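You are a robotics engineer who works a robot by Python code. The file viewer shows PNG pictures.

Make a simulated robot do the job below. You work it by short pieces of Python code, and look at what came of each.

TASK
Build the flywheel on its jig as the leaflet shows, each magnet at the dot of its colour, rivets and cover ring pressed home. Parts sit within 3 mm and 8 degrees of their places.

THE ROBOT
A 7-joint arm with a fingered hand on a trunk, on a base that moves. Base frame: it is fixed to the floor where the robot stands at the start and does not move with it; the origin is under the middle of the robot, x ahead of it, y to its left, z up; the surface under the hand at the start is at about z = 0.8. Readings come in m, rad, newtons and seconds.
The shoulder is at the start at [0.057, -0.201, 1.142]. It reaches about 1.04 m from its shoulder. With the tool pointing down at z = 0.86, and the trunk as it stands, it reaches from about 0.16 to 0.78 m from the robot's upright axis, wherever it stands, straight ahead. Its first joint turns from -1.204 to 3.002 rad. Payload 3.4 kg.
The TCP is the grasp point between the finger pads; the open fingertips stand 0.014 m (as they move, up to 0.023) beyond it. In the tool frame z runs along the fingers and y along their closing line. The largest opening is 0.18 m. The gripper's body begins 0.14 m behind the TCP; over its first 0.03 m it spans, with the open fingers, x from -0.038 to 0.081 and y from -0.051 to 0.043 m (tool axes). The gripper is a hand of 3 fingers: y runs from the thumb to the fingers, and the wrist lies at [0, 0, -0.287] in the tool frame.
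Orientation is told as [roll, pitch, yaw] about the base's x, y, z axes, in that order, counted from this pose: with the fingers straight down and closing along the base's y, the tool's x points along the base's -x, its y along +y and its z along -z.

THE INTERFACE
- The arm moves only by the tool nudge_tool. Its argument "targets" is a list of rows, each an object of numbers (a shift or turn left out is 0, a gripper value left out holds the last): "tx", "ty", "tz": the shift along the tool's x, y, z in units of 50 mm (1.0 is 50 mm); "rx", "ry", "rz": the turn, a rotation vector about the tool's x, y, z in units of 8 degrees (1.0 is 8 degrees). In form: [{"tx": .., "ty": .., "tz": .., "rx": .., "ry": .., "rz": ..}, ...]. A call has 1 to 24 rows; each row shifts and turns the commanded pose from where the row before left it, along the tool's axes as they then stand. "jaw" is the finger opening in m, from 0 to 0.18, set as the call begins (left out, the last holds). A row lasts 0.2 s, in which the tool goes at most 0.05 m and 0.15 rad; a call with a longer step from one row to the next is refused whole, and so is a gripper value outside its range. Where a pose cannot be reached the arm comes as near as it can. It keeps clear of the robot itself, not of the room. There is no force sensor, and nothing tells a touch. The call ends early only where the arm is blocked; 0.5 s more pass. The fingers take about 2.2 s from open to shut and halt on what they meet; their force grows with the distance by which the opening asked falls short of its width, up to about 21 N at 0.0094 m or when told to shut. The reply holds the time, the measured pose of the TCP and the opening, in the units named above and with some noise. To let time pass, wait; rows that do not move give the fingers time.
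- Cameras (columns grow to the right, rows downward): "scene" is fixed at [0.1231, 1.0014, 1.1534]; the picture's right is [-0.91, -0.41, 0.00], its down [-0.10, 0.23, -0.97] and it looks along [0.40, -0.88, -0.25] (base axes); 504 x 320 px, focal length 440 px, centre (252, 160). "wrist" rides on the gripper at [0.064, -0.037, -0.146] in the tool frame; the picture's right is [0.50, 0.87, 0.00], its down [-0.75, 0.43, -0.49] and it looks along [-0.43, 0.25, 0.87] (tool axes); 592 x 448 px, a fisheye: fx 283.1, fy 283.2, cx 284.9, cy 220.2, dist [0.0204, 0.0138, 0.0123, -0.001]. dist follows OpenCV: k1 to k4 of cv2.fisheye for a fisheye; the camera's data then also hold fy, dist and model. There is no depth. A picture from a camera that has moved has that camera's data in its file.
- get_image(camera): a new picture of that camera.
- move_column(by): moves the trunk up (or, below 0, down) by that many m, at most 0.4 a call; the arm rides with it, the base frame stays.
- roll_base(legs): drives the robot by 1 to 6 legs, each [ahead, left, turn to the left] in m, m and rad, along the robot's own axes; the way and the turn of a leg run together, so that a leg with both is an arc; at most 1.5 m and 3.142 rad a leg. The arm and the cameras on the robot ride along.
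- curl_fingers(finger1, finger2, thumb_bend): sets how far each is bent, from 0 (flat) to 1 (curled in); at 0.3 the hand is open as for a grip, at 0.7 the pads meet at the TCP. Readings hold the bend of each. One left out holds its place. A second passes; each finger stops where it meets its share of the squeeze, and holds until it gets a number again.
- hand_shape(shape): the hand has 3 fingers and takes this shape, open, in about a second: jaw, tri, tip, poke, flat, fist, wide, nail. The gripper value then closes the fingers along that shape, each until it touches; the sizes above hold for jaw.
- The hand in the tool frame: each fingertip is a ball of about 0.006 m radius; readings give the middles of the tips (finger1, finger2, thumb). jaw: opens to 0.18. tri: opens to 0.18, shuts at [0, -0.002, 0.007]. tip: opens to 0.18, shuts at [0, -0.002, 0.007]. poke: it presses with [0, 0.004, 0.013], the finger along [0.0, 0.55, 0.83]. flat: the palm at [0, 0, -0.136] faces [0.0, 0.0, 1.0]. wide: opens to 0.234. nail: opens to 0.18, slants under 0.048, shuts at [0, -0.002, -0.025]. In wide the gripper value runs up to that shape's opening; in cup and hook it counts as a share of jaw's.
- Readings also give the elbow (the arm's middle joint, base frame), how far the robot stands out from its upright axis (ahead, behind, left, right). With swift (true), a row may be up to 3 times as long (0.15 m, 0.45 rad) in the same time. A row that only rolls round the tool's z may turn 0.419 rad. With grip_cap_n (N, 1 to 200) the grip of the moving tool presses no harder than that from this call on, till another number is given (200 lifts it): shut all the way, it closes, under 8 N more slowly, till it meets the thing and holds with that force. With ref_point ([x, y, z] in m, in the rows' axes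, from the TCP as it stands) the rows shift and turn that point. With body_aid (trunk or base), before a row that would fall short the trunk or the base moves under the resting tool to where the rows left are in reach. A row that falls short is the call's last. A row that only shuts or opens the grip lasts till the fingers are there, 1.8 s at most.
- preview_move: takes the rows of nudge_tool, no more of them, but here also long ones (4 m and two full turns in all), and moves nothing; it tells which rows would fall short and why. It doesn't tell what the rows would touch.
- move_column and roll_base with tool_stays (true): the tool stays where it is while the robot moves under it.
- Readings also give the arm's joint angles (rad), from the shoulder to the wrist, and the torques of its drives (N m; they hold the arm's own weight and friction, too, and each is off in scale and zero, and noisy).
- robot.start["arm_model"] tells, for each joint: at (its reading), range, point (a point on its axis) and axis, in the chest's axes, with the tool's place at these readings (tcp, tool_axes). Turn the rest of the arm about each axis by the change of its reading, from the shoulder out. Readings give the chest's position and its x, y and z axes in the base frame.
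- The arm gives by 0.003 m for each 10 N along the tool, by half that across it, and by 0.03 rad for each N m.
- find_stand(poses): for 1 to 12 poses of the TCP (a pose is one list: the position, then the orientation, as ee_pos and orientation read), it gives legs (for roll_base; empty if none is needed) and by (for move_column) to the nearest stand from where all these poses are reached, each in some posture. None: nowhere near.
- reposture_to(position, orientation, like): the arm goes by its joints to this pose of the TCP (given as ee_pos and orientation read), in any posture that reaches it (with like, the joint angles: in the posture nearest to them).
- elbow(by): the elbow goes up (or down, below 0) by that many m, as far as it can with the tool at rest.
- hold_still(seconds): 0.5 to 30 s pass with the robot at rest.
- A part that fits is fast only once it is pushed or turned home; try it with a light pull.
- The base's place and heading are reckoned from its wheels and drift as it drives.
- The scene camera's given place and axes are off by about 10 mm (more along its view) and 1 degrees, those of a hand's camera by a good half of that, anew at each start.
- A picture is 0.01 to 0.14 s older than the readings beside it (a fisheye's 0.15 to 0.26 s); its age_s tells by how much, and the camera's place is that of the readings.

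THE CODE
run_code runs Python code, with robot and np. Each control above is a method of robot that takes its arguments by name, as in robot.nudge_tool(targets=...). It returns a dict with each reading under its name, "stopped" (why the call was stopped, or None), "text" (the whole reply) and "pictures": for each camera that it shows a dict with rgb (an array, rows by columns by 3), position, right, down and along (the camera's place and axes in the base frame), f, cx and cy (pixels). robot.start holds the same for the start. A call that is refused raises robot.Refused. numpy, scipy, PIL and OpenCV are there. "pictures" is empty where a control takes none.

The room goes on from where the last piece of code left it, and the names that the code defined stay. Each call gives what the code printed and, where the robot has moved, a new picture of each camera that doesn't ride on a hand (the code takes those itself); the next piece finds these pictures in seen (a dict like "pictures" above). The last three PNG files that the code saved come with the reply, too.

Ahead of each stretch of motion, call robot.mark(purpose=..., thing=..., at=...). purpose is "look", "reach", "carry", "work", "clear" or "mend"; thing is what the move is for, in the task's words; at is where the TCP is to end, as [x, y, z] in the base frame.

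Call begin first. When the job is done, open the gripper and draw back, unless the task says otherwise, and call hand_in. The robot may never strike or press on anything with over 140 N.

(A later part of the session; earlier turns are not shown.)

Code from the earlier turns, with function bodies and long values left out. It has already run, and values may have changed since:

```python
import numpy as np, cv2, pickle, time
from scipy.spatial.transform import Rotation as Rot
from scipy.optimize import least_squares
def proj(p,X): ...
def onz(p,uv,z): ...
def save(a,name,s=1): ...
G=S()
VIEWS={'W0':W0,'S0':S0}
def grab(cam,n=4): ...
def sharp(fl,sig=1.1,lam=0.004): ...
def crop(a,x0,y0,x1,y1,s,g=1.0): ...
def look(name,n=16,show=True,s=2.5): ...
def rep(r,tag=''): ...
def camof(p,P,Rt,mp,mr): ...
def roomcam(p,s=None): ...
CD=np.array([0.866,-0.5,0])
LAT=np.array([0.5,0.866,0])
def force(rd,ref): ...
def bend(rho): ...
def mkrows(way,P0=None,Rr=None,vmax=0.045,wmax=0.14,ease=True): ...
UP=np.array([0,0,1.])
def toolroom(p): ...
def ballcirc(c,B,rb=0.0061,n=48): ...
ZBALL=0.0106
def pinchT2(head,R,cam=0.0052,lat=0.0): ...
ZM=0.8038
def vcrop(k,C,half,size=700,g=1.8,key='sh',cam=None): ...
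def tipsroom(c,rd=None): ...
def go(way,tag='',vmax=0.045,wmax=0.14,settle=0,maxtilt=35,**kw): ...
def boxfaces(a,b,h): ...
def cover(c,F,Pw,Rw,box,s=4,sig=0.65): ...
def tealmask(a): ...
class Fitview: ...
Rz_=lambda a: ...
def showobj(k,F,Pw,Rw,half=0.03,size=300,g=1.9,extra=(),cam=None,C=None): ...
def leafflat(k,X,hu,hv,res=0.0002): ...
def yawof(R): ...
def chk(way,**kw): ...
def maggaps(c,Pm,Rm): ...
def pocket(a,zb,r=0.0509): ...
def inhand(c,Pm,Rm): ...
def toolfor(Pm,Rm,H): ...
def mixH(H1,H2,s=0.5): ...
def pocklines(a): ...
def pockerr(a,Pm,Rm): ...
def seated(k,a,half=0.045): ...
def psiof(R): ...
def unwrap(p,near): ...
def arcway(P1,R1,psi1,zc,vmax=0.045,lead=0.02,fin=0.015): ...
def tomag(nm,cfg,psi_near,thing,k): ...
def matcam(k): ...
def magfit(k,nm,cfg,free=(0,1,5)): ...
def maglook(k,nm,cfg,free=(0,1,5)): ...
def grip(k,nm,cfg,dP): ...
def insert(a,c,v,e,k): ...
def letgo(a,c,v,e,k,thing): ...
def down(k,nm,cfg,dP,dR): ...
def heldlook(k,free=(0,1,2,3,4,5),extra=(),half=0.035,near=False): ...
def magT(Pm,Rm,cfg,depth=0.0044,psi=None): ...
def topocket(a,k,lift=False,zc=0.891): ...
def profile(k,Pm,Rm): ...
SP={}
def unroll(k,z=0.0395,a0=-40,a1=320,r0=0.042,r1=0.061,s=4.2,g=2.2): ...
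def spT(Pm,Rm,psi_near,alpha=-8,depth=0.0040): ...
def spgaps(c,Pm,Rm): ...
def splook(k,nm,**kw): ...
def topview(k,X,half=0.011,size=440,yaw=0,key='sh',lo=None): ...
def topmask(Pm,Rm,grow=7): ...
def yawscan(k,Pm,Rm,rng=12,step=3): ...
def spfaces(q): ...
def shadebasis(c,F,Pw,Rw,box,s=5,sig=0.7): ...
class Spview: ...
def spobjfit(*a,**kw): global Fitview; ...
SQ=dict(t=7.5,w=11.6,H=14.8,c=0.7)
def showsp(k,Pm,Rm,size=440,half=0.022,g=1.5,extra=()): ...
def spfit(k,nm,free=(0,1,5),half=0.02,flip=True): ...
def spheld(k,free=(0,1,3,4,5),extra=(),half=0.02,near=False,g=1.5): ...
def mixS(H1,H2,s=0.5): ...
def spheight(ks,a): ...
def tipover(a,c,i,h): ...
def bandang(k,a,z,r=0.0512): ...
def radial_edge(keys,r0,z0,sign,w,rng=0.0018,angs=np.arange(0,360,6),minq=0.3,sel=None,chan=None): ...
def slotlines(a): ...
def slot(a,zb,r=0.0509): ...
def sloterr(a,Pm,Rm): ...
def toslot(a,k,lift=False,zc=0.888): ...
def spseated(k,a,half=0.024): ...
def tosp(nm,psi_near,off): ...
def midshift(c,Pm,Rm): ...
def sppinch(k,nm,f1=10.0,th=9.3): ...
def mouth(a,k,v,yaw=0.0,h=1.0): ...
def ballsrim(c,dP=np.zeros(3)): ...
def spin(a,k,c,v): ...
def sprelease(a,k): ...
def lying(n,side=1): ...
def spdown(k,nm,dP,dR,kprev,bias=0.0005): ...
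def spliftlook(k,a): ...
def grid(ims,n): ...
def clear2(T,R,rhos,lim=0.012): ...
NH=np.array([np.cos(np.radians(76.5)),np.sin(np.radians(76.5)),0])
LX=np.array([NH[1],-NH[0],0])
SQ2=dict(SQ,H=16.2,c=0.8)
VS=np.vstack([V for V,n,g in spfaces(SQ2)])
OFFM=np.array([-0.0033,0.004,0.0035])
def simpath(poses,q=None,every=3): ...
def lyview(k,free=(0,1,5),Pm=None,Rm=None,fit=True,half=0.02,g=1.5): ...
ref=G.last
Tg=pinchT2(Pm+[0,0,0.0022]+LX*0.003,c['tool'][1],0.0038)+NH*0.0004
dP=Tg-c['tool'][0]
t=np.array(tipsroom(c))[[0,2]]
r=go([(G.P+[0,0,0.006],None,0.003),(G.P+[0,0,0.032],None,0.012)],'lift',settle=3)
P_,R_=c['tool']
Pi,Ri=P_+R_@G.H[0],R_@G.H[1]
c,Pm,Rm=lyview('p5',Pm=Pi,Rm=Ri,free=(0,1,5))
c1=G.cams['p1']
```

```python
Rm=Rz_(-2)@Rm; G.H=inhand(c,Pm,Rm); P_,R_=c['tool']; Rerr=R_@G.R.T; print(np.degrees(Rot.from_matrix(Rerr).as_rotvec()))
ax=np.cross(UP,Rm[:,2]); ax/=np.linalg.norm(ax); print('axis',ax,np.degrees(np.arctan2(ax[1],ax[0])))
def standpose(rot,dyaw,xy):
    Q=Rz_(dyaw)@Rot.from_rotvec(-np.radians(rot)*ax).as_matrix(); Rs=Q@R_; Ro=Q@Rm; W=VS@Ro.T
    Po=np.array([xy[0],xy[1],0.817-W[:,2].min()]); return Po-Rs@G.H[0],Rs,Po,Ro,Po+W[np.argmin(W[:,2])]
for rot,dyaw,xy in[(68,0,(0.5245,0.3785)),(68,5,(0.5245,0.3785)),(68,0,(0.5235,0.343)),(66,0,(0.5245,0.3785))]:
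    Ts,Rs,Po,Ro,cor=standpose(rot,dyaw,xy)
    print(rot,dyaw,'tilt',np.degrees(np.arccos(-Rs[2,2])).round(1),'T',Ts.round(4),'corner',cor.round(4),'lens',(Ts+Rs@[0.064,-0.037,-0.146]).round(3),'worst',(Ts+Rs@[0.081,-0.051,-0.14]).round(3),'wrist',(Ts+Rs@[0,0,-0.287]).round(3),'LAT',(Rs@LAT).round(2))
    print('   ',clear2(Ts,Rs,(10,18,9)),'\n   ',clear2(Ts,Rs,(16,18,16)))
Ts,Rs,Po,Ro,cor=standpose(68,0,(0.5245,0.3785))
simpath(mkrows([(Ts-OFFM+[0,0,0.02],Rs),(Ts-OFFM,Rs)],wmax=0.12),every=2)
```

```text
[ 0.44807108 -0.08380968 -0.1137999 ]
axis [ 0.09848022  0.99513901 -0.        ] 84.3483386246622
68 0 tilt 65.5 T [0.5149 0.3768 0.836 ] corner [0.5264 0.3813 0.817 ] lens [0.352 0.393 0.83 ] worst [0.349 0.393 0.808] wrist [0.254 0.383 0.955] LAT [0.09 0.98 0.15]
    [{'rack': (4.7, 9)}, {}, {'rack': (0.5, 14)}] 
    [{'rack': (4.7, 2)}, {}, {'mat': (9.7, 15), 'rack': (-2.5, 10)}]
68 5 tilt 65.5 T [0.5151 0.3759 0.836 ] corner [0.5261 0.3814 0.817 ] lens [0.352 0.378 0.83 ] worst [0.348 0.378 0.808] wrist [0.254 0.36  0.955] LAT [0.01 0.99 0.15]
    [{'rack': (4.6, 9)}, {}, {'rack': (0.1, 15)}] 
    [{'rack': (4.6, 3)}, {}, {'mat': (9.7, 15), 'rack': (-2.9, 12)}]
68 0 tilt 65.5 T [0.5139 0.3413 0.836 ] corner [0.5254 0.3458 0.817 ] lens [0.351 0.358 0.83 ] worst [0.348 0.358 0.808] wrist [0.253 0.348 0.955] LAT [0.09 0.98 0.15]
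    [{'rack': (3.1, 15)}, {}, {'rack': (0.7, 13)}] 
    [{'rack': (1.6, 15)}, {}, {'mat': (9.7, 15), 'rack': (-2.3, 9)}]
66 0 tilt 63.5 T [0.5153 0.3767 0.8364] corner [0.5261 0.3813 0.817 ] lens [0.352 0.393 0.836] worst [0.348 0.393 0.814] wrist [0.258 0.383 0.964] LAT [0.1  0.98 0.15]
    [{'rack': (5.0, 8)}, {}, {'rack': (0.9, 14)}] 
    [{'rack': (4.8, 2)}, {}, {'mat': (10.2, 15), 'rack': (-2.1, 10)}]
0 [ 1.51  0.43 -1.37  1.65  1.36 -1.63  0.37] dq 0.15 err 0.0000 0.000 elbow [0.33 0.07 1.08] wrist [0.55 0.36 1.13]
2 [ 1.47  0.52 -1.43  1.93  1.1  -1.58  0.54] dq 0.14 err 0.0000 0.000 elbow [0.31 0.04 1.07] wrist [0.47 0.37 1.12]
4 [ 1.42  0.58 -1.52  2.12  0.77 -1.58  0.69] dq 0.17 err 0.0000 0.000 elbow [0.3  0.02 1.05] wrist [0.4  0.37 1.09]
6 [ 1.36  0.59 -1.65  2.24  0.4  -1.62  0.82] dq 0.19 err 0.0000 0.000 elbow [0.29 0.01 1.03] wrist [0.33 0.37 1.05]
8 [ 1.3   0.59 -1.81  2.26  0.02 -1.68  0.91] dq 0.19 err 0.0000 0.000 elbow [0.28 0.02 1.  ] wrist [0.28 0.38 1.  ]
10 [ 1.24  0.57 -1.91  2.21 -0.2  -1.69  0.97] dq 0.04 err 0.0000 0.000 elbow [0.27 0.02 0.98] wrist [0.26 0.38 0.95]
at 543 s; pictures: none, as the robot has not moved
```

```python
def standpose(rot,dyaw,xy,roll=-3):
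    Q=Rz_(dyaw)@Rot.from_rotvec([np.radians(roll),0,0]).as_matrix()@Rot.from_rotvec(-np.radians(rot)*ax).as_matrix(); Rs=Q@R_; Ro=Q@Rm; W=VS@Ro.T
    Po=np.array([xy[0],xy[1],0.817-W[:,2].min()]); return Po-Rs@G.H[0],Rs,Po,Ro,Po+W[np.argmin(W[:,2])]
Ts,Rs,Po,Ro,cor=standpose(67.5,0,(0.5250,0.3785)); print(Ts.round(4),cor.round(4),(Rs@LAT).round(2),clear2(Ts,Rs,(10,18,9)),clear2(Ts,Rs,(16,18,13.5)))
off=np.array([-0.0025,0.003,0.003]); Tc=Ts-off+[0,0,0.016]; Rc=Rerr.T@Rs
rv=Rot.from_matrix(Rc@G.R.T).as_rotvec(); ss=np.linspace(0,1,15)[1:]; ss=0.5*ss+0.5*(3*ss**2-2*ss**3)
way=[(G.P+(Tc-G.P)*s+[0,0,0.010*np.sin(np.pi*s)],Rot.from_rotvec(rv*s).as_matrix()@G.R) for s in ss]
print([clear2(P+off,R,(10,18,9),lim=0.014) for P,R in way])
assert chk(way); r=go(way,'carry',settle=4,maxtilt=68); assert not r['stopped']; print(r['elbow'])
P5=(Pm,Rm,P_,R_)
look('p6',n=30,show=True); c=matcam('p6')
sc=grab('scene',12); save(crop(sharp(sc['fl'],1.0,0.01),130,150,390,300,5.5),'b.png')
```

```text
[0.5155 0.3773 0.8363] [0.5268 0.3808 0.817 ] [0.09 0.99 0.1 ] [{'rack': (4.2, 9)}, {}, {'rack': (1.5, 14)}] [{'rack': (4.1, 2)}, {}, {'rack': (-0.3, 12)}]
[[{}, {}, {}], [{}, {}, {}], [{}, {}, {}], [{}, {}, {}], [{}, {}, {}], [{}, {}, {}], [{}, {}, {}], [{}, {}, {}], [{}, {}, {}], [{}, {}, {}], [{}, {}, {}], [{}, {}, {}], [{}, {}, {}], [{}, {}, {}]]
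carry t=546.2 pos=[0.5189 0.3737 0.8566] err_mm=[ 0.9 -0.6  7.3] rpy=[ 51.9 -47.2 -62.9] rerr=[ 0.32 -0.12  0.02] w=0.0017 stop=None
   q [1.325, 0.548, -1.93, 2.251, -0.113, -1.758, 0.941] tips [[0.0102, 0.0053, 0.0086], [-0.0158, 0.0089, 0.0068], [0.0006, -0.0085, 0.008]] bend [0.68, 0.65, 0.69]
[0.2903, 0.0295, 1.0081]
p6 cam-tool [0.5193 0.373  0.8554] minus cmd [ 1.28 -1.25  6.1 ] [ 0.3  -0.13  0.  ]
p6 [('rk0', np.float32(2.9), [-5.9, 0.9]), ('rk1', np.float32(2.97), [-2.8, -1.1]), ('rk2', np.float32(3.04), [4.0, 0.6]), ('rk3', np.float32(2.97), [1.4, 0.1])]
p6 no known points; tool-cmd [-1.3  0.8  6.1]
at 546 s; pictures: scene, p6.png, b.png
```

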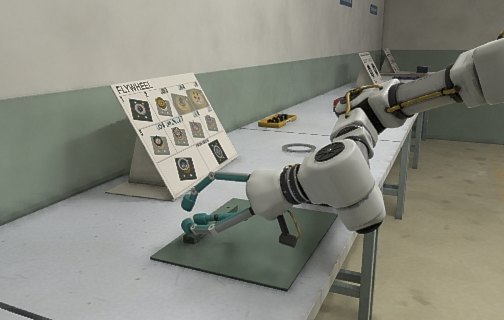

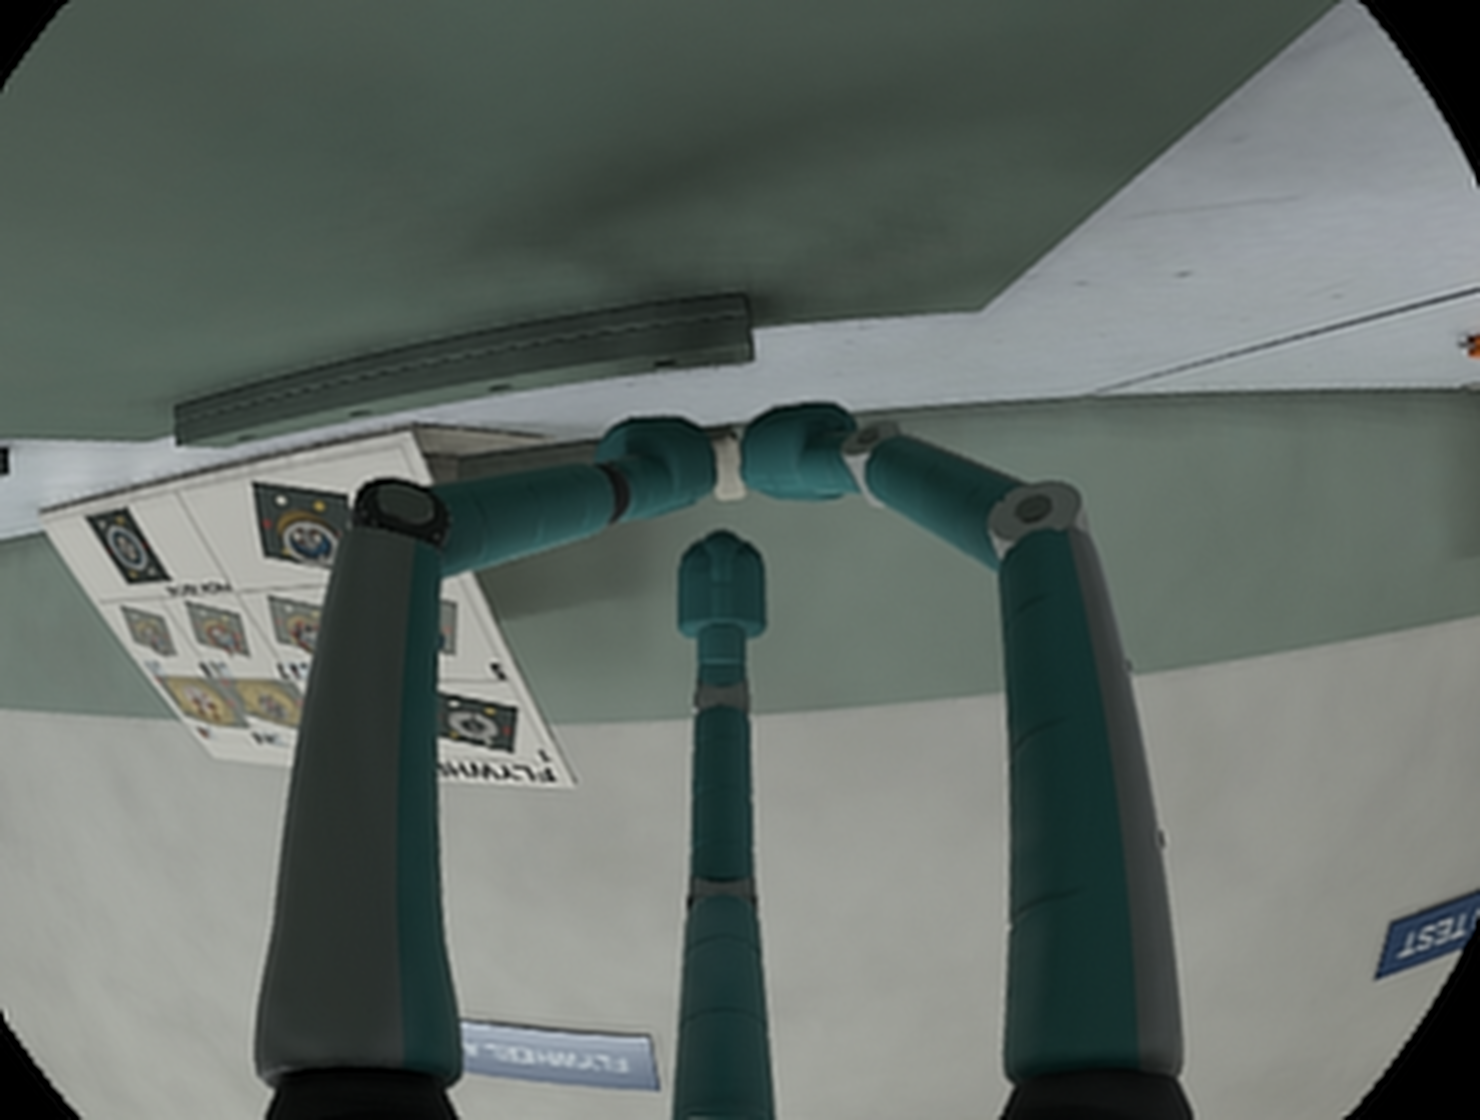

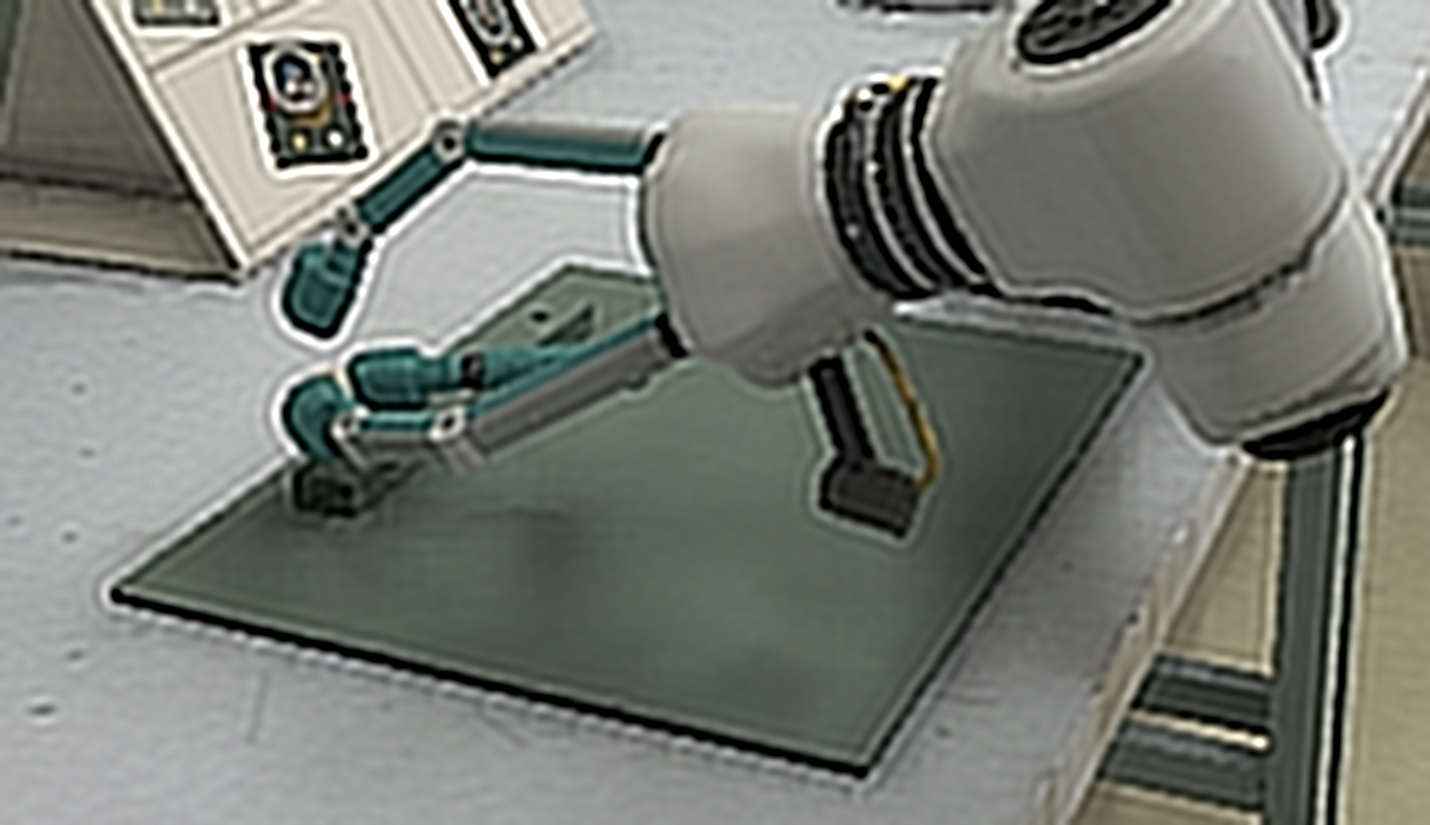

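```python
def rackl():
    x0,x1,y0,y1,z0,z1=0.513,0.537,0.2105,0.3878,ZM,0.817
    L=lambda a,b:np.linspace(a,b,12)
    out=[L((x0,y0,z1),(x0,y1,z1)),L((x1,y0,z1),(x1,y1,z1)),L((x0,y1,z1),(x1,y1,z1)),L((x0,y1,z0),(x0,y1,z1)),L((x0,y0,z0),(x0,y1,z0)),L((x0,y0,z0),(x0,y0,z1))]
    a=np.linspace(0,2*np.pi,20)
    for i in range(4): out.append(G.pts['rk%d'%i]+np.c_[np.cos(a),np.sin(a),0*a]*0.0036)
    return out
def leanshow(k,c,Pm,Rm,half=0.03,C=None):
    G.cams[k]=c; C=Pm-[0,0,0.012] if C is None else C; im,f,inv=vcrop(k,C,half,size=750,g=2.0); raw=im.copy(); q=dict(SQ2,c=0.05)
    for V,n,gp in spfaces(q):
        v=V@Rm.T+Pm
        if (c['position']-v.mean(0))@(Rm@n)>0 and np.linalg.norm(np.cross(V[2]-V[0],V[3]-V[1]))>2e-5: cv2.polylines(im,[np.round(f(v)*16).astype(np.int32)],True,(255,0,255),1,cv2.LINE_AA,4)
    for L in rackl()+[ballcirc(c,t) for t in tipsroom(c)]: cv2.polylines(im,[np.round(f(L)*16).astype(np.int32)],False,(255,255,0),1,cv2.LINE_AA,4)
    save(np.hstack([im,raw]),'a.png')
P_,R_=c['tool']; Pm,Rm=P_+R_@G.H[0],R_@G.H[1]; print(P_,Pm,(VS@Rm.T+Pm)[:,2].min())
leanshow('p6',c,Pm,Rm)
im=crop(VIEWS['p6']['sh'],50,100,330,220,5,1.8).copy()
for L in rackl(): cv2.polylines(im,[np.round(((proj(c,L)-[50,100]+0.5)*5-0.5)*16).astype(np.int32)],False,(255,255,0),1,cv2.LINE_AA,4)
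save(im,'b.png')
```

```text
[0.51672481 0.37508707 0.85540416] [0.526206   0.37631513 0.8456317 ] 0.8361015771986094
at 546 s; pictures: a.png, b.png
```

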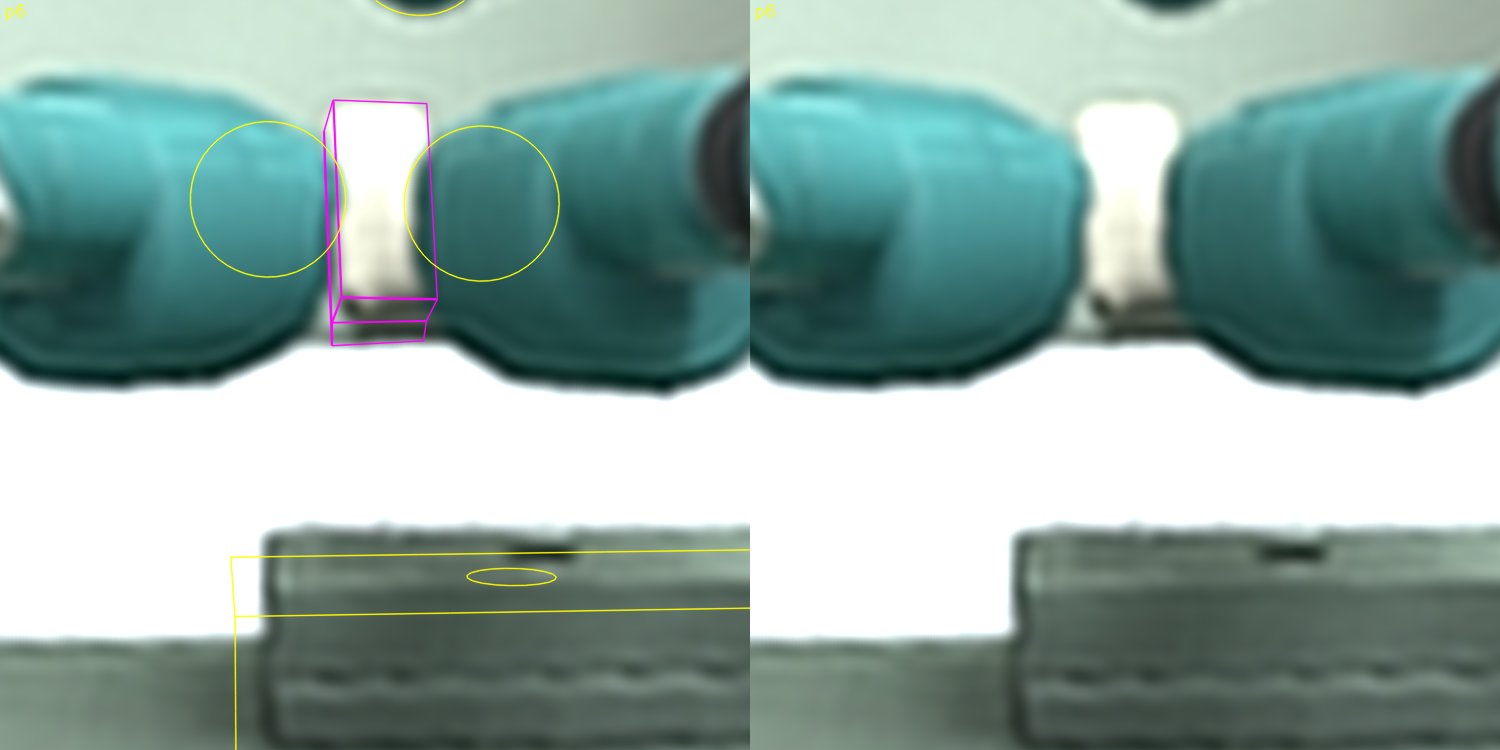

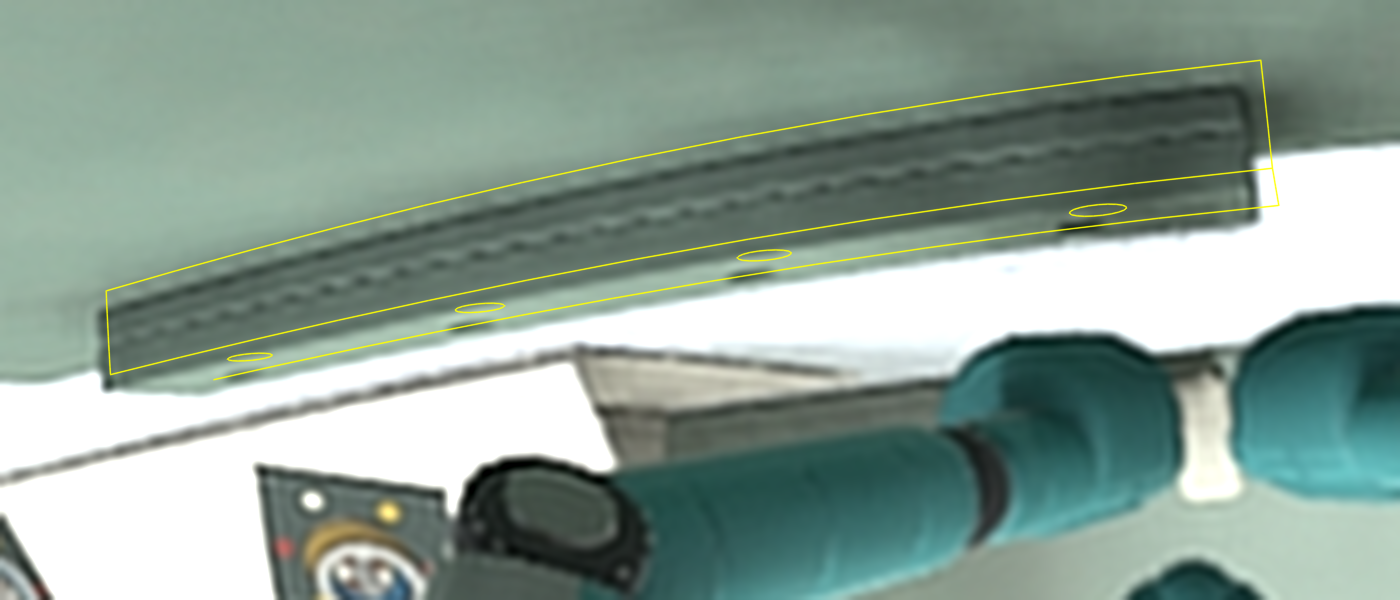

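```python
def regpts(k,X,UV,sp=0.002,sr=0.0025,sg=0.3):
    p=VIEWS[k]; P,Rt=toolroom(p); mk=lambda d:camof(p,P+d[:3],Rot.from_rotvec(d[3:]).as_matrix()@Rt,G.mp,G.mr)
    s=least_squares(lambda d:np.r_[((proj(mk(d),X)-UV)/sg).ravel(),d[:3]/sp,d[3:]/sr],np.zeros(6),x_scale=0.001,loss='soft_l1',f_scale=2)
    c=mk(s.x); c['tool']=(P+s.x[:3],Rot.from_rotvec(s.x[3:]).as_matrix()@Rt); G.cams[k]=c
    print(k,'d',np.round(s.x[:3]*1e3,1),np.round(np.degrees(s.x[3:]),2),'res',np.round(proj(c,X)-UV,1).tolist(),'tool-cmd',np.round((c['tool'][0]-p['cmd'][0])*1e3,1)); return c
XR=np.array([G.pts['rk0'],G.pts['rk1'],G.pts['rk2'],G.pts['rk3'],(0.537,0.3878,0.817),(0.513,0.2105,0.817)])
UV=(np.array([(1080,226),(750,275),(468,327),(238,378),(1258,219),(105,390)])+0.5)/5-0.5+[50,100]
c=regpts('p6',XR,UV); P_,R_=c['tool']; Pm,Rm=P_+R_@G.H[0],R_@G.H[1]; W=VS@Rm.T+Pm; print(Pm,W[np.argmin(W[:,2])])
leanshow('p6',c,Pm,Rm)
dP=np.array([0.5252,0.3782,0])-Pm*[1,1,0]; dP[2]=0.817+0.0030-W[:,2].min(); print(dP*1e3)
assert np.abs(dP[:2]).max()<0.003 and -0.016<dP[2]<-0.012
ref=G.last
r=go([(G.P+dP*[1,1,0.6],None,0.005),(G.P+dP,None,0.003)],'down',settle=3,maxtilt=68); print(force(G.last,ref))
look('p7',n=30,show=False); c7=roomcam(VIEWS['p7']); c7['tool']=toolroom(VIEWS['p7'])
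im=crop(VIEWS['p7']['sh'],50,120,330,240,5,1.8).copy(); save(im,'b.png')
P_,R_=c7['tool']; leanshow('p7',c7,P_+R_@G.H[0],R_@G.H[1],half=0.025,C=P_+R_@G.H[0]-[0,0,0.005])
```

```text
p6 d [-0.8  2.5 -1.7] [0.26 0.01 0.03] res [[-0.2, 0.2], [-0.3, -0.3], [0.0, -0.2], [0.7, -0.7], [0.4, 0.3], [-0.3, 0.6]] tool-cmd [-2.1  3.3  4.4]
[0.52544697 0.37885638 0.84390716] [0.52724548 0.38118002 0.83438723]
[ -0.24697408  -0.65638223 -14.38723166]
down t=547.7 pos=[0.5202 0.3723 0.8404] err_mm=[ 2.4 -1.3  5.5] rpy=[ 51.9 -47.2 -62.9] rerr=[ 0.32 -0.12  0.02] w=0.0017 stop=None
   q [1.3, 0.548, -1.944, 2.225, -0.143, -1.74, 0.951] tips [[0.0102, 0.0053, 0.0086], [-0.0158, 0.0089, 0.0068], [0.0006, -0.0085, 0.008]] bend [0.68, 0.65, 0.69]
[ 0.6  0.1 -0.1]
p7 cam-tool [0.5198 0.3729 0.8408] minus cmd [ 2.01 -0.67  5.84] [ 0.37 -0.09 -0.06]
at 548 s; pictures: scene, b.png, a.png
```

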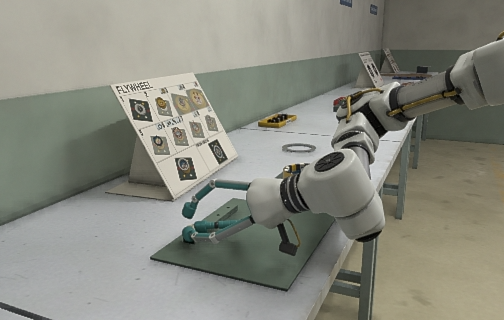

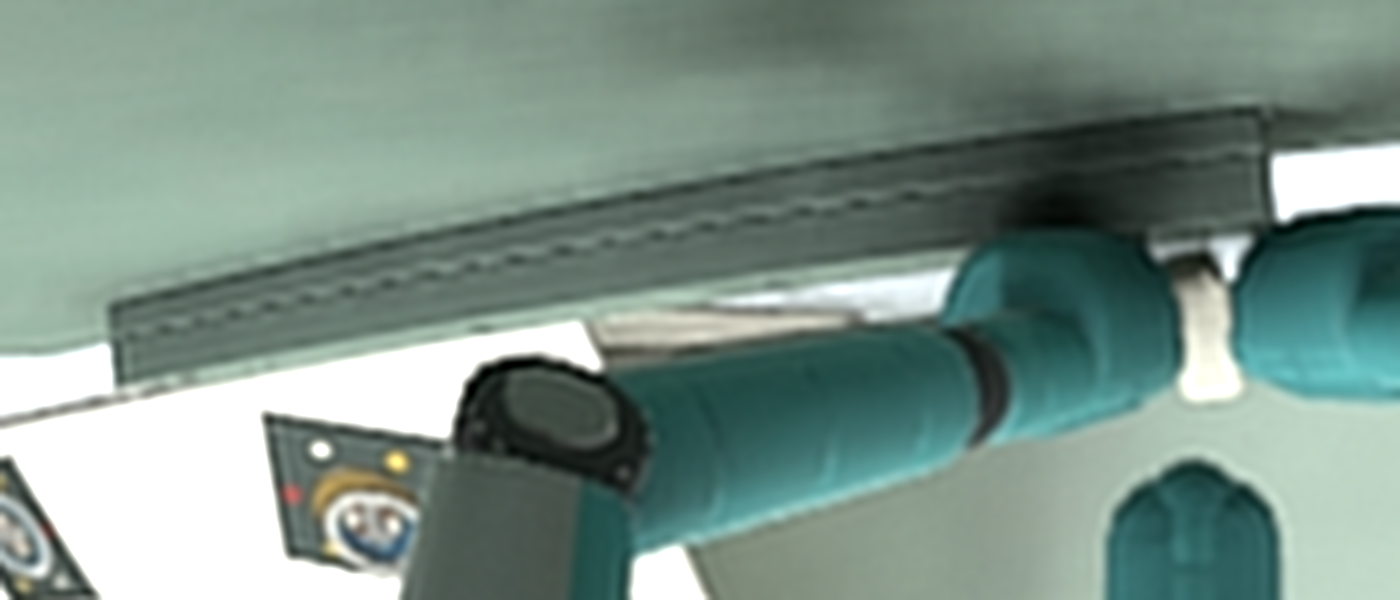

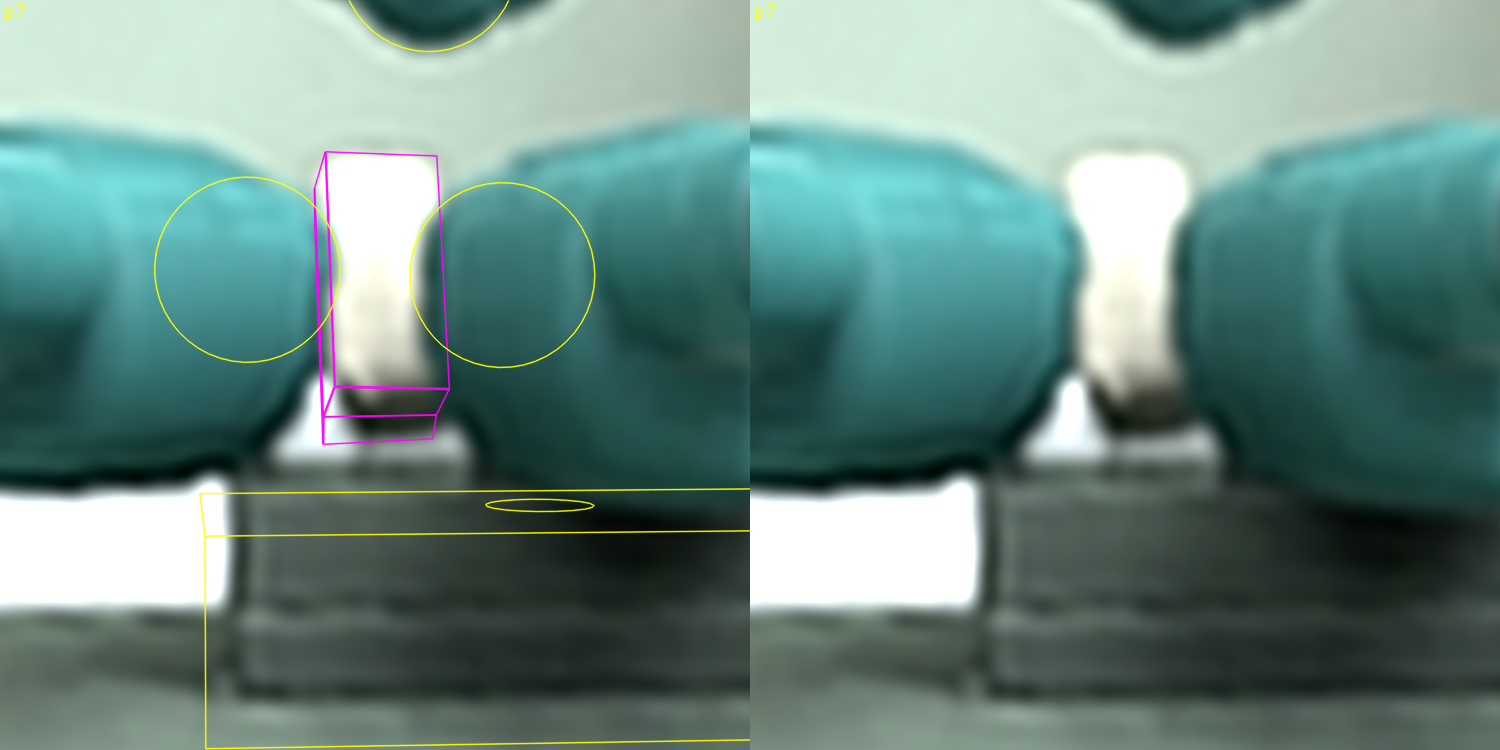

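```python
r=go([(G.P+[0,0.0003,-0.0025],None,0.0015)],'down',settle=3,maxtilt=68); print(force(G.last,ref))
look('p8',n=30,show=False); c8=roomcam(VIEWS['p8']); c8['tool']=toolroom(VIEWS['p8'])
P_,R_=c8['tool']; leanshow('p8',c8,P_+R_@G.H[0],R_@G.H[1],half=0.025,C=P_+R_@G.H[0]-[0,0,0.005])
```

```text
down t=548.8 pos=[0.5182 0.3722 0.8388] err_mm=[ 0.4 -1.7  6.4] rpy=[ 51.9 -47.2 -62.9] rerr=[ 0.32 -0.12  0.02] w=0.0017 stop=None
   q [1.297, 0.546, -1.946, 2.222, -0.147, -1.738, 0.955] tips [[0.0102, 0.0053, 0.0086], [-0.0158, 0.0089, 0.0068], [0.0006, -0.0085, 0.008]] bend [0.68, 0.65, 0.69]
[0.3 0.4 0.7]
p8 cam-tool [0.5181 0.3739 0.8379] minus cmd [0.33 0.04 5.49] [ 0.31 -0.1   0.02]
at 549 s; pictures: scene, a.png
```

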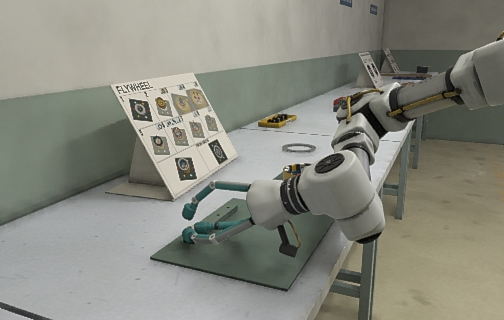

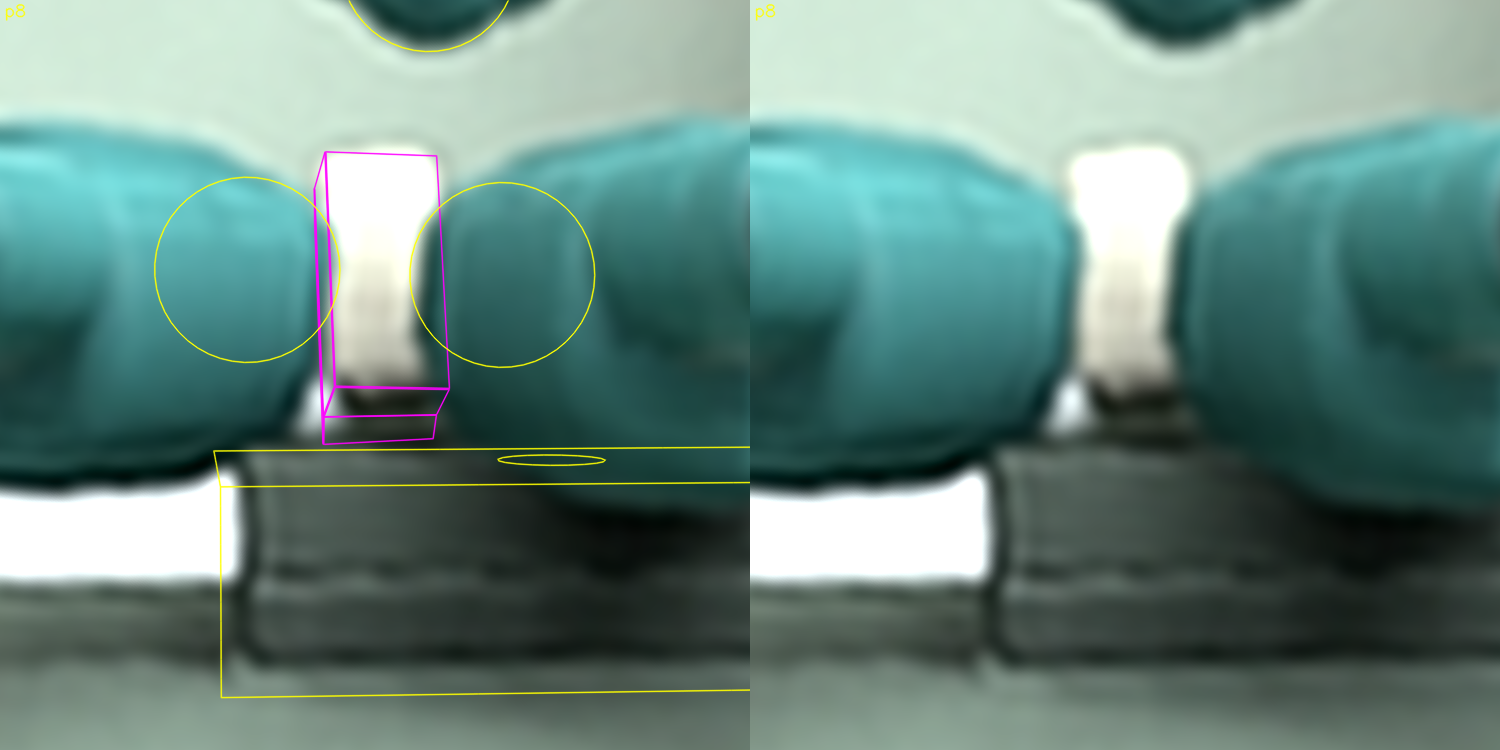

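```python
robot.mark(purpose='clear',thing='spacer',at=(G.P+[0,0,0.014]).tolist())
r=robot.curl_fingers(finger1=bend(17),thumb_bend=bend(14.5)); rep(r,'open'); print(force(G.last,ref))
look('p9',n=30,show=False); c9=roomcam(VIEWS['p9']); c9['tool']=toolroom(VIEWS['p9'])
P_,R_=c9['tool']; leanshow('p9',c9,P_+R_@G.H[0],R_@G.H[1],half=0.025,C=P_+R_@G.H[0]-[0,0,0.005])
```

```text
open t=549.7 pos=[0.5184 0.372  0.8385] err_mm=[ 0.6 -1.9  6.1] rpy=[ 51.9 -47.2 -62.9] rerr=[ 0.32 -0.12  0.02] w=0.0098 stop=None
   q [1.297, 0.546, -1.946, 2.222, -0.147, -1.738, 0.955] tips [[0.0131, 0.0079, 0.0079], [-0.0158, 0.0089, 0.0068], [-0.0001, -0.0127, 0.0072]] bend [0.66, 0.65, 0.67]
[ 0.8  0.1 -0.3]
p9 cam-tool [0.5182 0.3738 0.8376] minus cmd [ 0.43 -0.11  5.21] [ 0.29 -0.07 -0.  ]
at 550 s; pictures: scene, a.png
```

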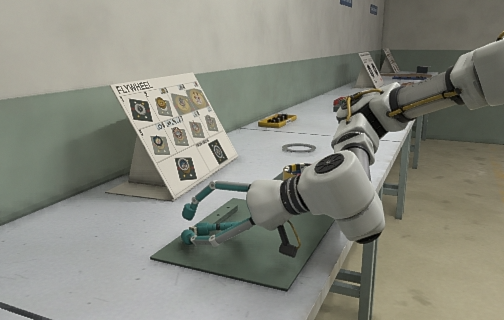

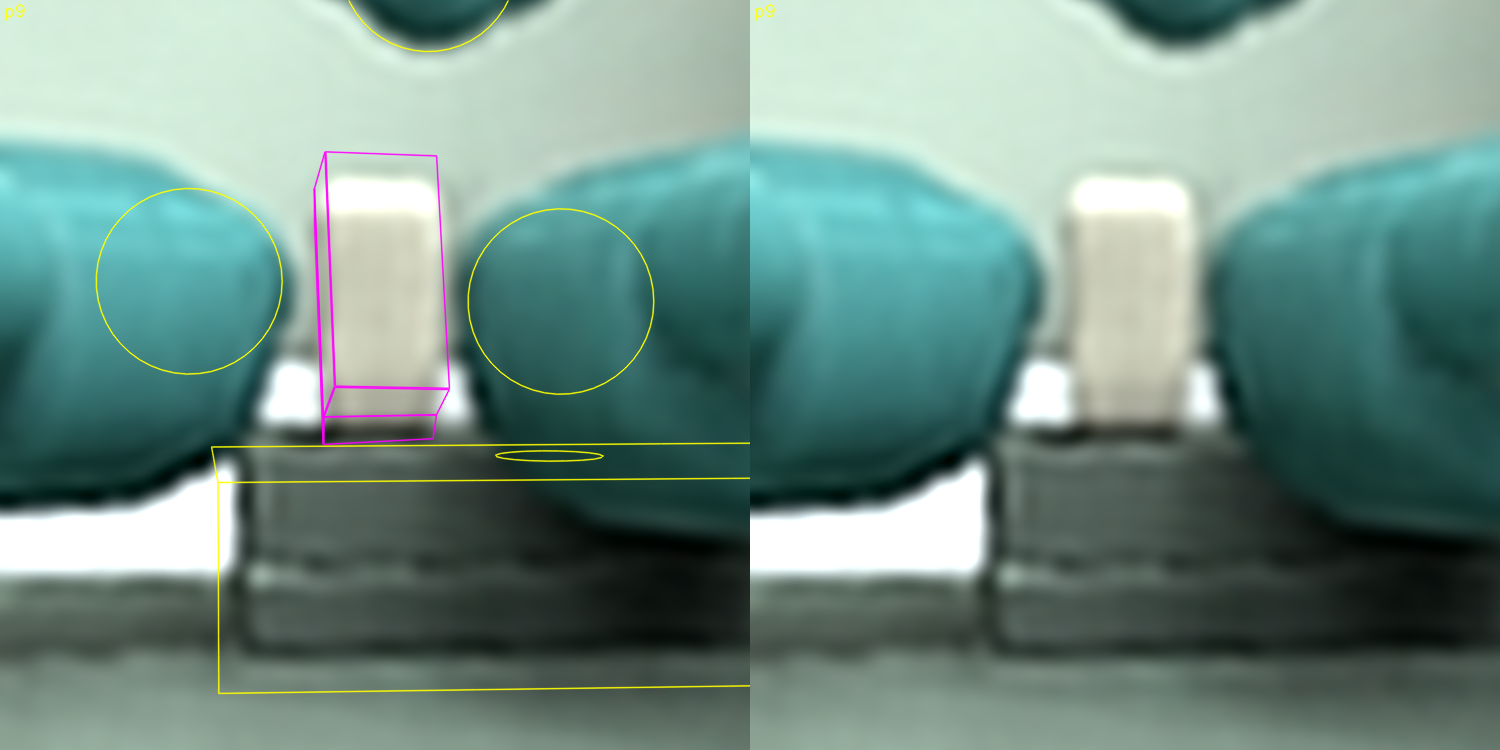

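```python
SP['C']=(np.array([0.5205,0.3776,0.817+0.0089]),Rz_(84))
Tg,Rg,psi=spT(*SP['C'],-40); off=np.array([-0.0022,0.0035,0.004]); Th=Tg-off+[0,0,0.014]; print(Tg,psi)
robot.mark(purpose='reach',thing='spacer',at=(Tg-off).tolist())
P1=G.P+[0,0,0.018]; rv=Rot.from_matrix(Rg@G.R.T).as_rotvec(); ss=np.linspace(0,1,12)[1:]; ss=0.5*ss+0.5*(3*ss**2-2*ss**3)
ball=CD*0.006+[0,0,ZBALL]; B0=P1+G.R@ball; B1=Th+Rg@ball
way=[(G.P+[0,0,0.008],G.R.copy(),0.004),(P1,G.R.copy(),0.006)]
for s in ss:
    R=Rot.from_rotvec(rv*s).as_matrix()@G.R; way.append((B0+(B1-B0)*s+[0,0,0.006*np.sin(np.pi*s)]-R@ball,R))
print([np.round(P+off+R@ball,3).tolist() for P,R,*_ in way])
assert chk(way); r=go(way,'reach',settle=4,maxtilt=68); G.psi=psi; assert not r['stopped']
dP,dR=splook('p10','C')
```

```text
[0.52277521 0.3773609  0.84032568] -36.0
[[0.523, 0.378, 0.835], [0.523, 0.378, 0.845], [0.522, 0.378, 0.846], [0.522, 0.378, 0.847], [0.522, 0.378, 0.848], [0.521, 0.378, 0.849], [0.521, 0.378, 0.85], [0.52, 0.378, 0.85], [0.52, 0.378, 0.849], [0.519, 0.378, 0.847], [0.519, 0.378, 0.846], [0.519, 0.378, 0.844], [0.518, 0.378, 0.843]]
reach t=553.6 pos=[0.5259 0.3729 0.8553] err_mm=[ 0.9 -1.   5. ] rpy=[  4.3  -6.6 -36.4] rerr=[ 0.39  0.06 -0.11] w=0.0118 stop=None
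   q [1.536, 0.494, -1.407, 1.904, 1.323, -1.682, 0.438] tips [[0.0155, 0.0089, 0.0067], [-0.0158, 0.0089, 0.0068], [-0.0001, -0.0127, 0.0072]] bend [0.65, 0.65, 0.67]
p10 cam-tool [0.5258 0.3741 0.8555] minus cmd [0.86 0.2  5.13] [ 0.42 -0.07 -0.29]
p10 [('rk3', np.float32(2.82), [-2.0, 0.3])]
p10 ['rk3', 'L4', 'L5', 'L6', 'L10', 'L11', 'L14'] d [ 0.3  1.7 -0.6] [ 0.02 -0.01  0.05] res 0.18 tool-cmd [-1.5  3.9  4.6]
  pos [0.5211 0.3787 0.8259] rpy [ 0.   0.  83.3] {} fit 0.236 
  flipped:  pos [0.521  0.3786 0.8259] rpy [  0.    0.  -95.1] {} fit 0.276 
  moved [0.6 1.1 0. ]
  to go [ -0.2   0.7 -14.6] [-0.43  0.08 -0.46]
  tips in the spacer frame (n,t,z) [[14.9, 3.5, 17.6], [-11.6, 0.6, 17.7]]
at 554 s; pictures: scene, a.png
```

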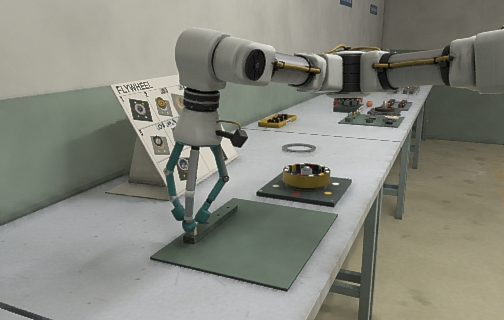

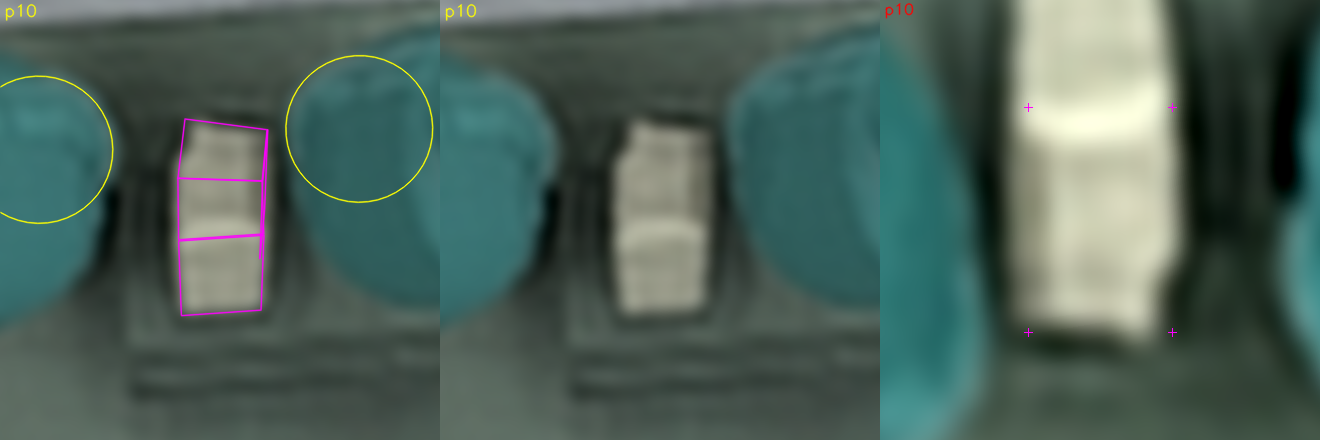

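```python
r=robot.curl_fingers(thumb_bend=bend(16),finger2=bend(40)); rep(r,'open')
dP,dR=spdown('p11','C',dP,dR,'p10',bias=0.0005)
```

```text
open t=555.0 pos=[0.5259 0.3728 0.8551] err_mm=[ 0.9 -1.1  4.8] rpy=[  4.4  -6.6 -36.6] rerr=[ 0.48 -0.01 -0.27] w=0.0139 stop=None
   q [1.536, 0.494, -1.407, 1.904, 1.323, -1.682, 0.438] tips [[0.0155, 0.0089, 0.0067], [-0.0262, 0.0149, 0.0073], [-0.0003, -0.0146, 0.0073]] bend [0.65, 0.59, 0.66]
down t=556.4 pos=[0.5254 0.3741 0.8422] err_mm=[ 0.5 -0.9  6.4] rpy=[  3.7  -6.9 -37. ] rerr=[ 0.23  0.13 -0.34] w=0.0139 stop=None
   q [1.52, 0.483, -1.422, 1.892, 1.302, -1.677, 0.447] tips [[0.0155, 0.0089, 0.0067], [-0.0338, 0.0204, 0.0063], [-0.0003, -0.0146, 0.0073]] bend [0.65, 0.55, 0.66]
p11 cam-tool [0.5259 0.3753 0.8411] minus cmd [1.03 0.25 5.34] [ 0.25  0.12 -0.33]
p11 [('rk3', np.float32(2.8), [-1.4, 0.7])]
p11 ['rk3', 'L4', 'L5', 'L6', 'L10', 'L11', 'L14'] d [-0.3  1.4 -0.4] [-0.   -0.04  0.01] res 0.18 tool-cmd [-1.8  3.7  5. ]
  pos [0.5213 0.3786 0.8259] rpy [ 0.   0.  82.6] {} fit 0.2 
  flipped:  pos [0.5213 0.3784 0.8259] rpy [  0.    0.  -96.8] {} fit 0.268 
  moved [ 0.2 -0.1  0. ]
  to go [ 0.5 -0.4 -0.4] [ 0.19 -0.17 -0.63]
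  tips in the spacer frame (n,t,z) [[15.7, 4.4, 3.3], [-12.5, 2.2, 3.6]]
at 556 s; pictures: scene, a.png
```

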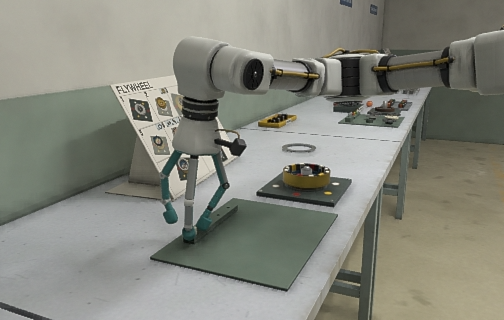

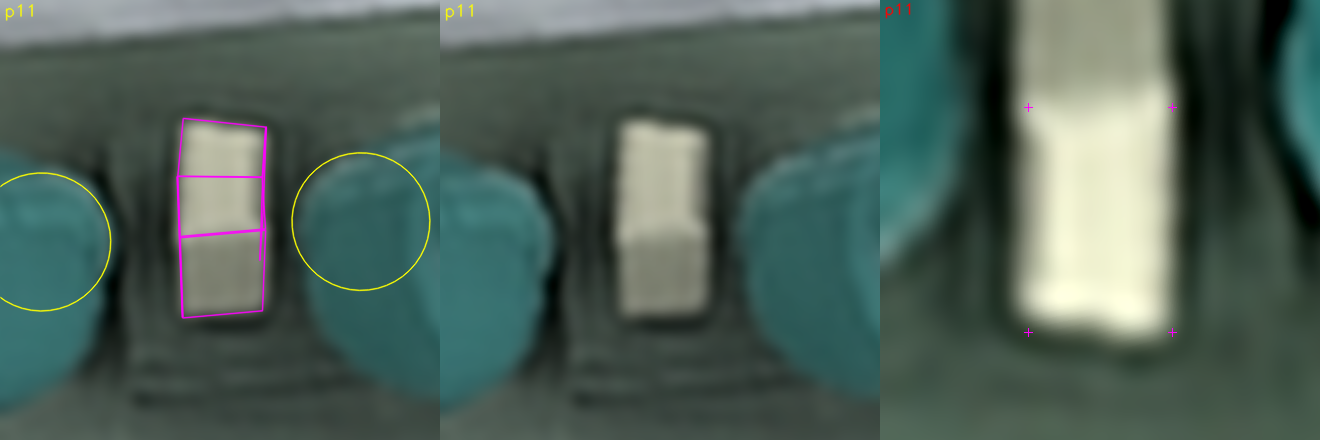

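```python
d=sppinch('p12','C',9.6,7.6)
if d<18.3:
    c,Pm,Rm=spliftlook('p13',60); G.H=inhand(c,Pm,Rm)
```

```text
pinch t=557.8 pos=[0.5254 0.3741 0.8423] err_mm=[ 0.5 -0.9  6.5] rpy=[  3.7  -6.9 -37. ] rerr=[ 0.23  0.13 -0.34] w=0.0051 stop=None
   q [1.52, 0.483, -1.422, 1.892, 1.302, -1.677, 0.447] tips [[0.0099, 0.0061, 0.0071], [-0.0338, 0.0204, 0.0063], [-0.0001, -0.012, 0.007]] bend [0.68, 0.55, 0.68]
wait t=558.6 pos=[0.5254 0.3741 0.8423] err_mm=[ 0.5 -0.9  6.5] rpy=[  3.7  -6.9 -37. ] rerr=[ 0.23  0.13 -0.34] w=0.0033 stop=None
   q [1.52, 0.483, -1.422, 1.892, 1.304, -1.677, 0.447] tips [[0.0075, 0.0051, 0.0071], [-0.0338, 0.0204, 0.0063], [0.0005, -0.0108, 0.0069]] bend [0.68, 0.55, 0.68]
p12 cam-tool [0.5259 0.3753 0.8412] minus cmd [1.05 0.26 5.45] [ 0.25  0.11 -0.33]
p12 [('rk2', np.float32(3.3), [-0.0, -1.0]), ('rk3', np.float32(2.8), [-1.4, 0.8])]
p12 ['rk3', 'L4', 'L5', 'L6', 'L10', 'L11', 'L14'] d [-0.3  1.4 -0.4] [ 0.   -0.03  0.02] res 0.19 tool-cmd [-1.8  3.8  5. ]
  pos [0.5221 0.3779 0.8259] rpy [ 0.  0. 83.] {} fit 0.317 
  moved [ 0.8 -0.7  0. ]
  to go [ 1.3 -1.1 -0.5] [ 0.18 -0.17 -0.26]
  tips in the spacer frame (n,t,z) [[9.1, 0.2, 4.0], [-8.2, 1.9, 3.8]]
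  tip distance 17.4
lift t=560.4 pos=[0.5254 0.3748 0.877 ] err_mm=[ 0.5 -0.2  6.2] rpy=[  3.7  -6.9 -37.1] rerr=[ 0.23  0.13 -0.4 ] w=0.0029 stop=None
   q [1.569, 0.482, -1.395, 1.895, 1.361, -1.714, 0.45] tips [[0.009, 0.0058, 0.008], [-0.0338, 0.0204, 0.0063], [-0.0002, -0.0107, 0.0095]] bend [0.68, 0.55, 0.69]
p13 cam-tool [0.5238 0.3747 0.8753] minus cmd [-1.03 -0.33  4.57] [ 0.32  0.15 -0.3 ]
p13 [('rk1', np.float32(2.95), [-2.4, -1.3]), ('rk2', np.float32(2.92), [-2.1, -1.4]), ('rk3', np.float32(2.74), [-1.8, -1.4])]
p13 ['rk1', 'rk2', 'rk3', 'L4', 'L5', 'L6', 'L10', 'L11', 'L14'] d [1.  2.  0.8] [-0.04 -0.08  0.02] res 0.2 tool-cmd [-2.6  3.7  5.3]
  pos [0.5202 0.378  0.8612] rpy [-0.  -0.  84.9] {} fit 0.377 
  vs expected [-1.1  0.1  0. ] [ 0.  -0.   1.9]
  tips in the spacer frame (n,t,z) [[10.5, -0.3, 3.9], [-8.4, 0.5, 3.9]]
at 560 s; pictures: scene, a.png
```

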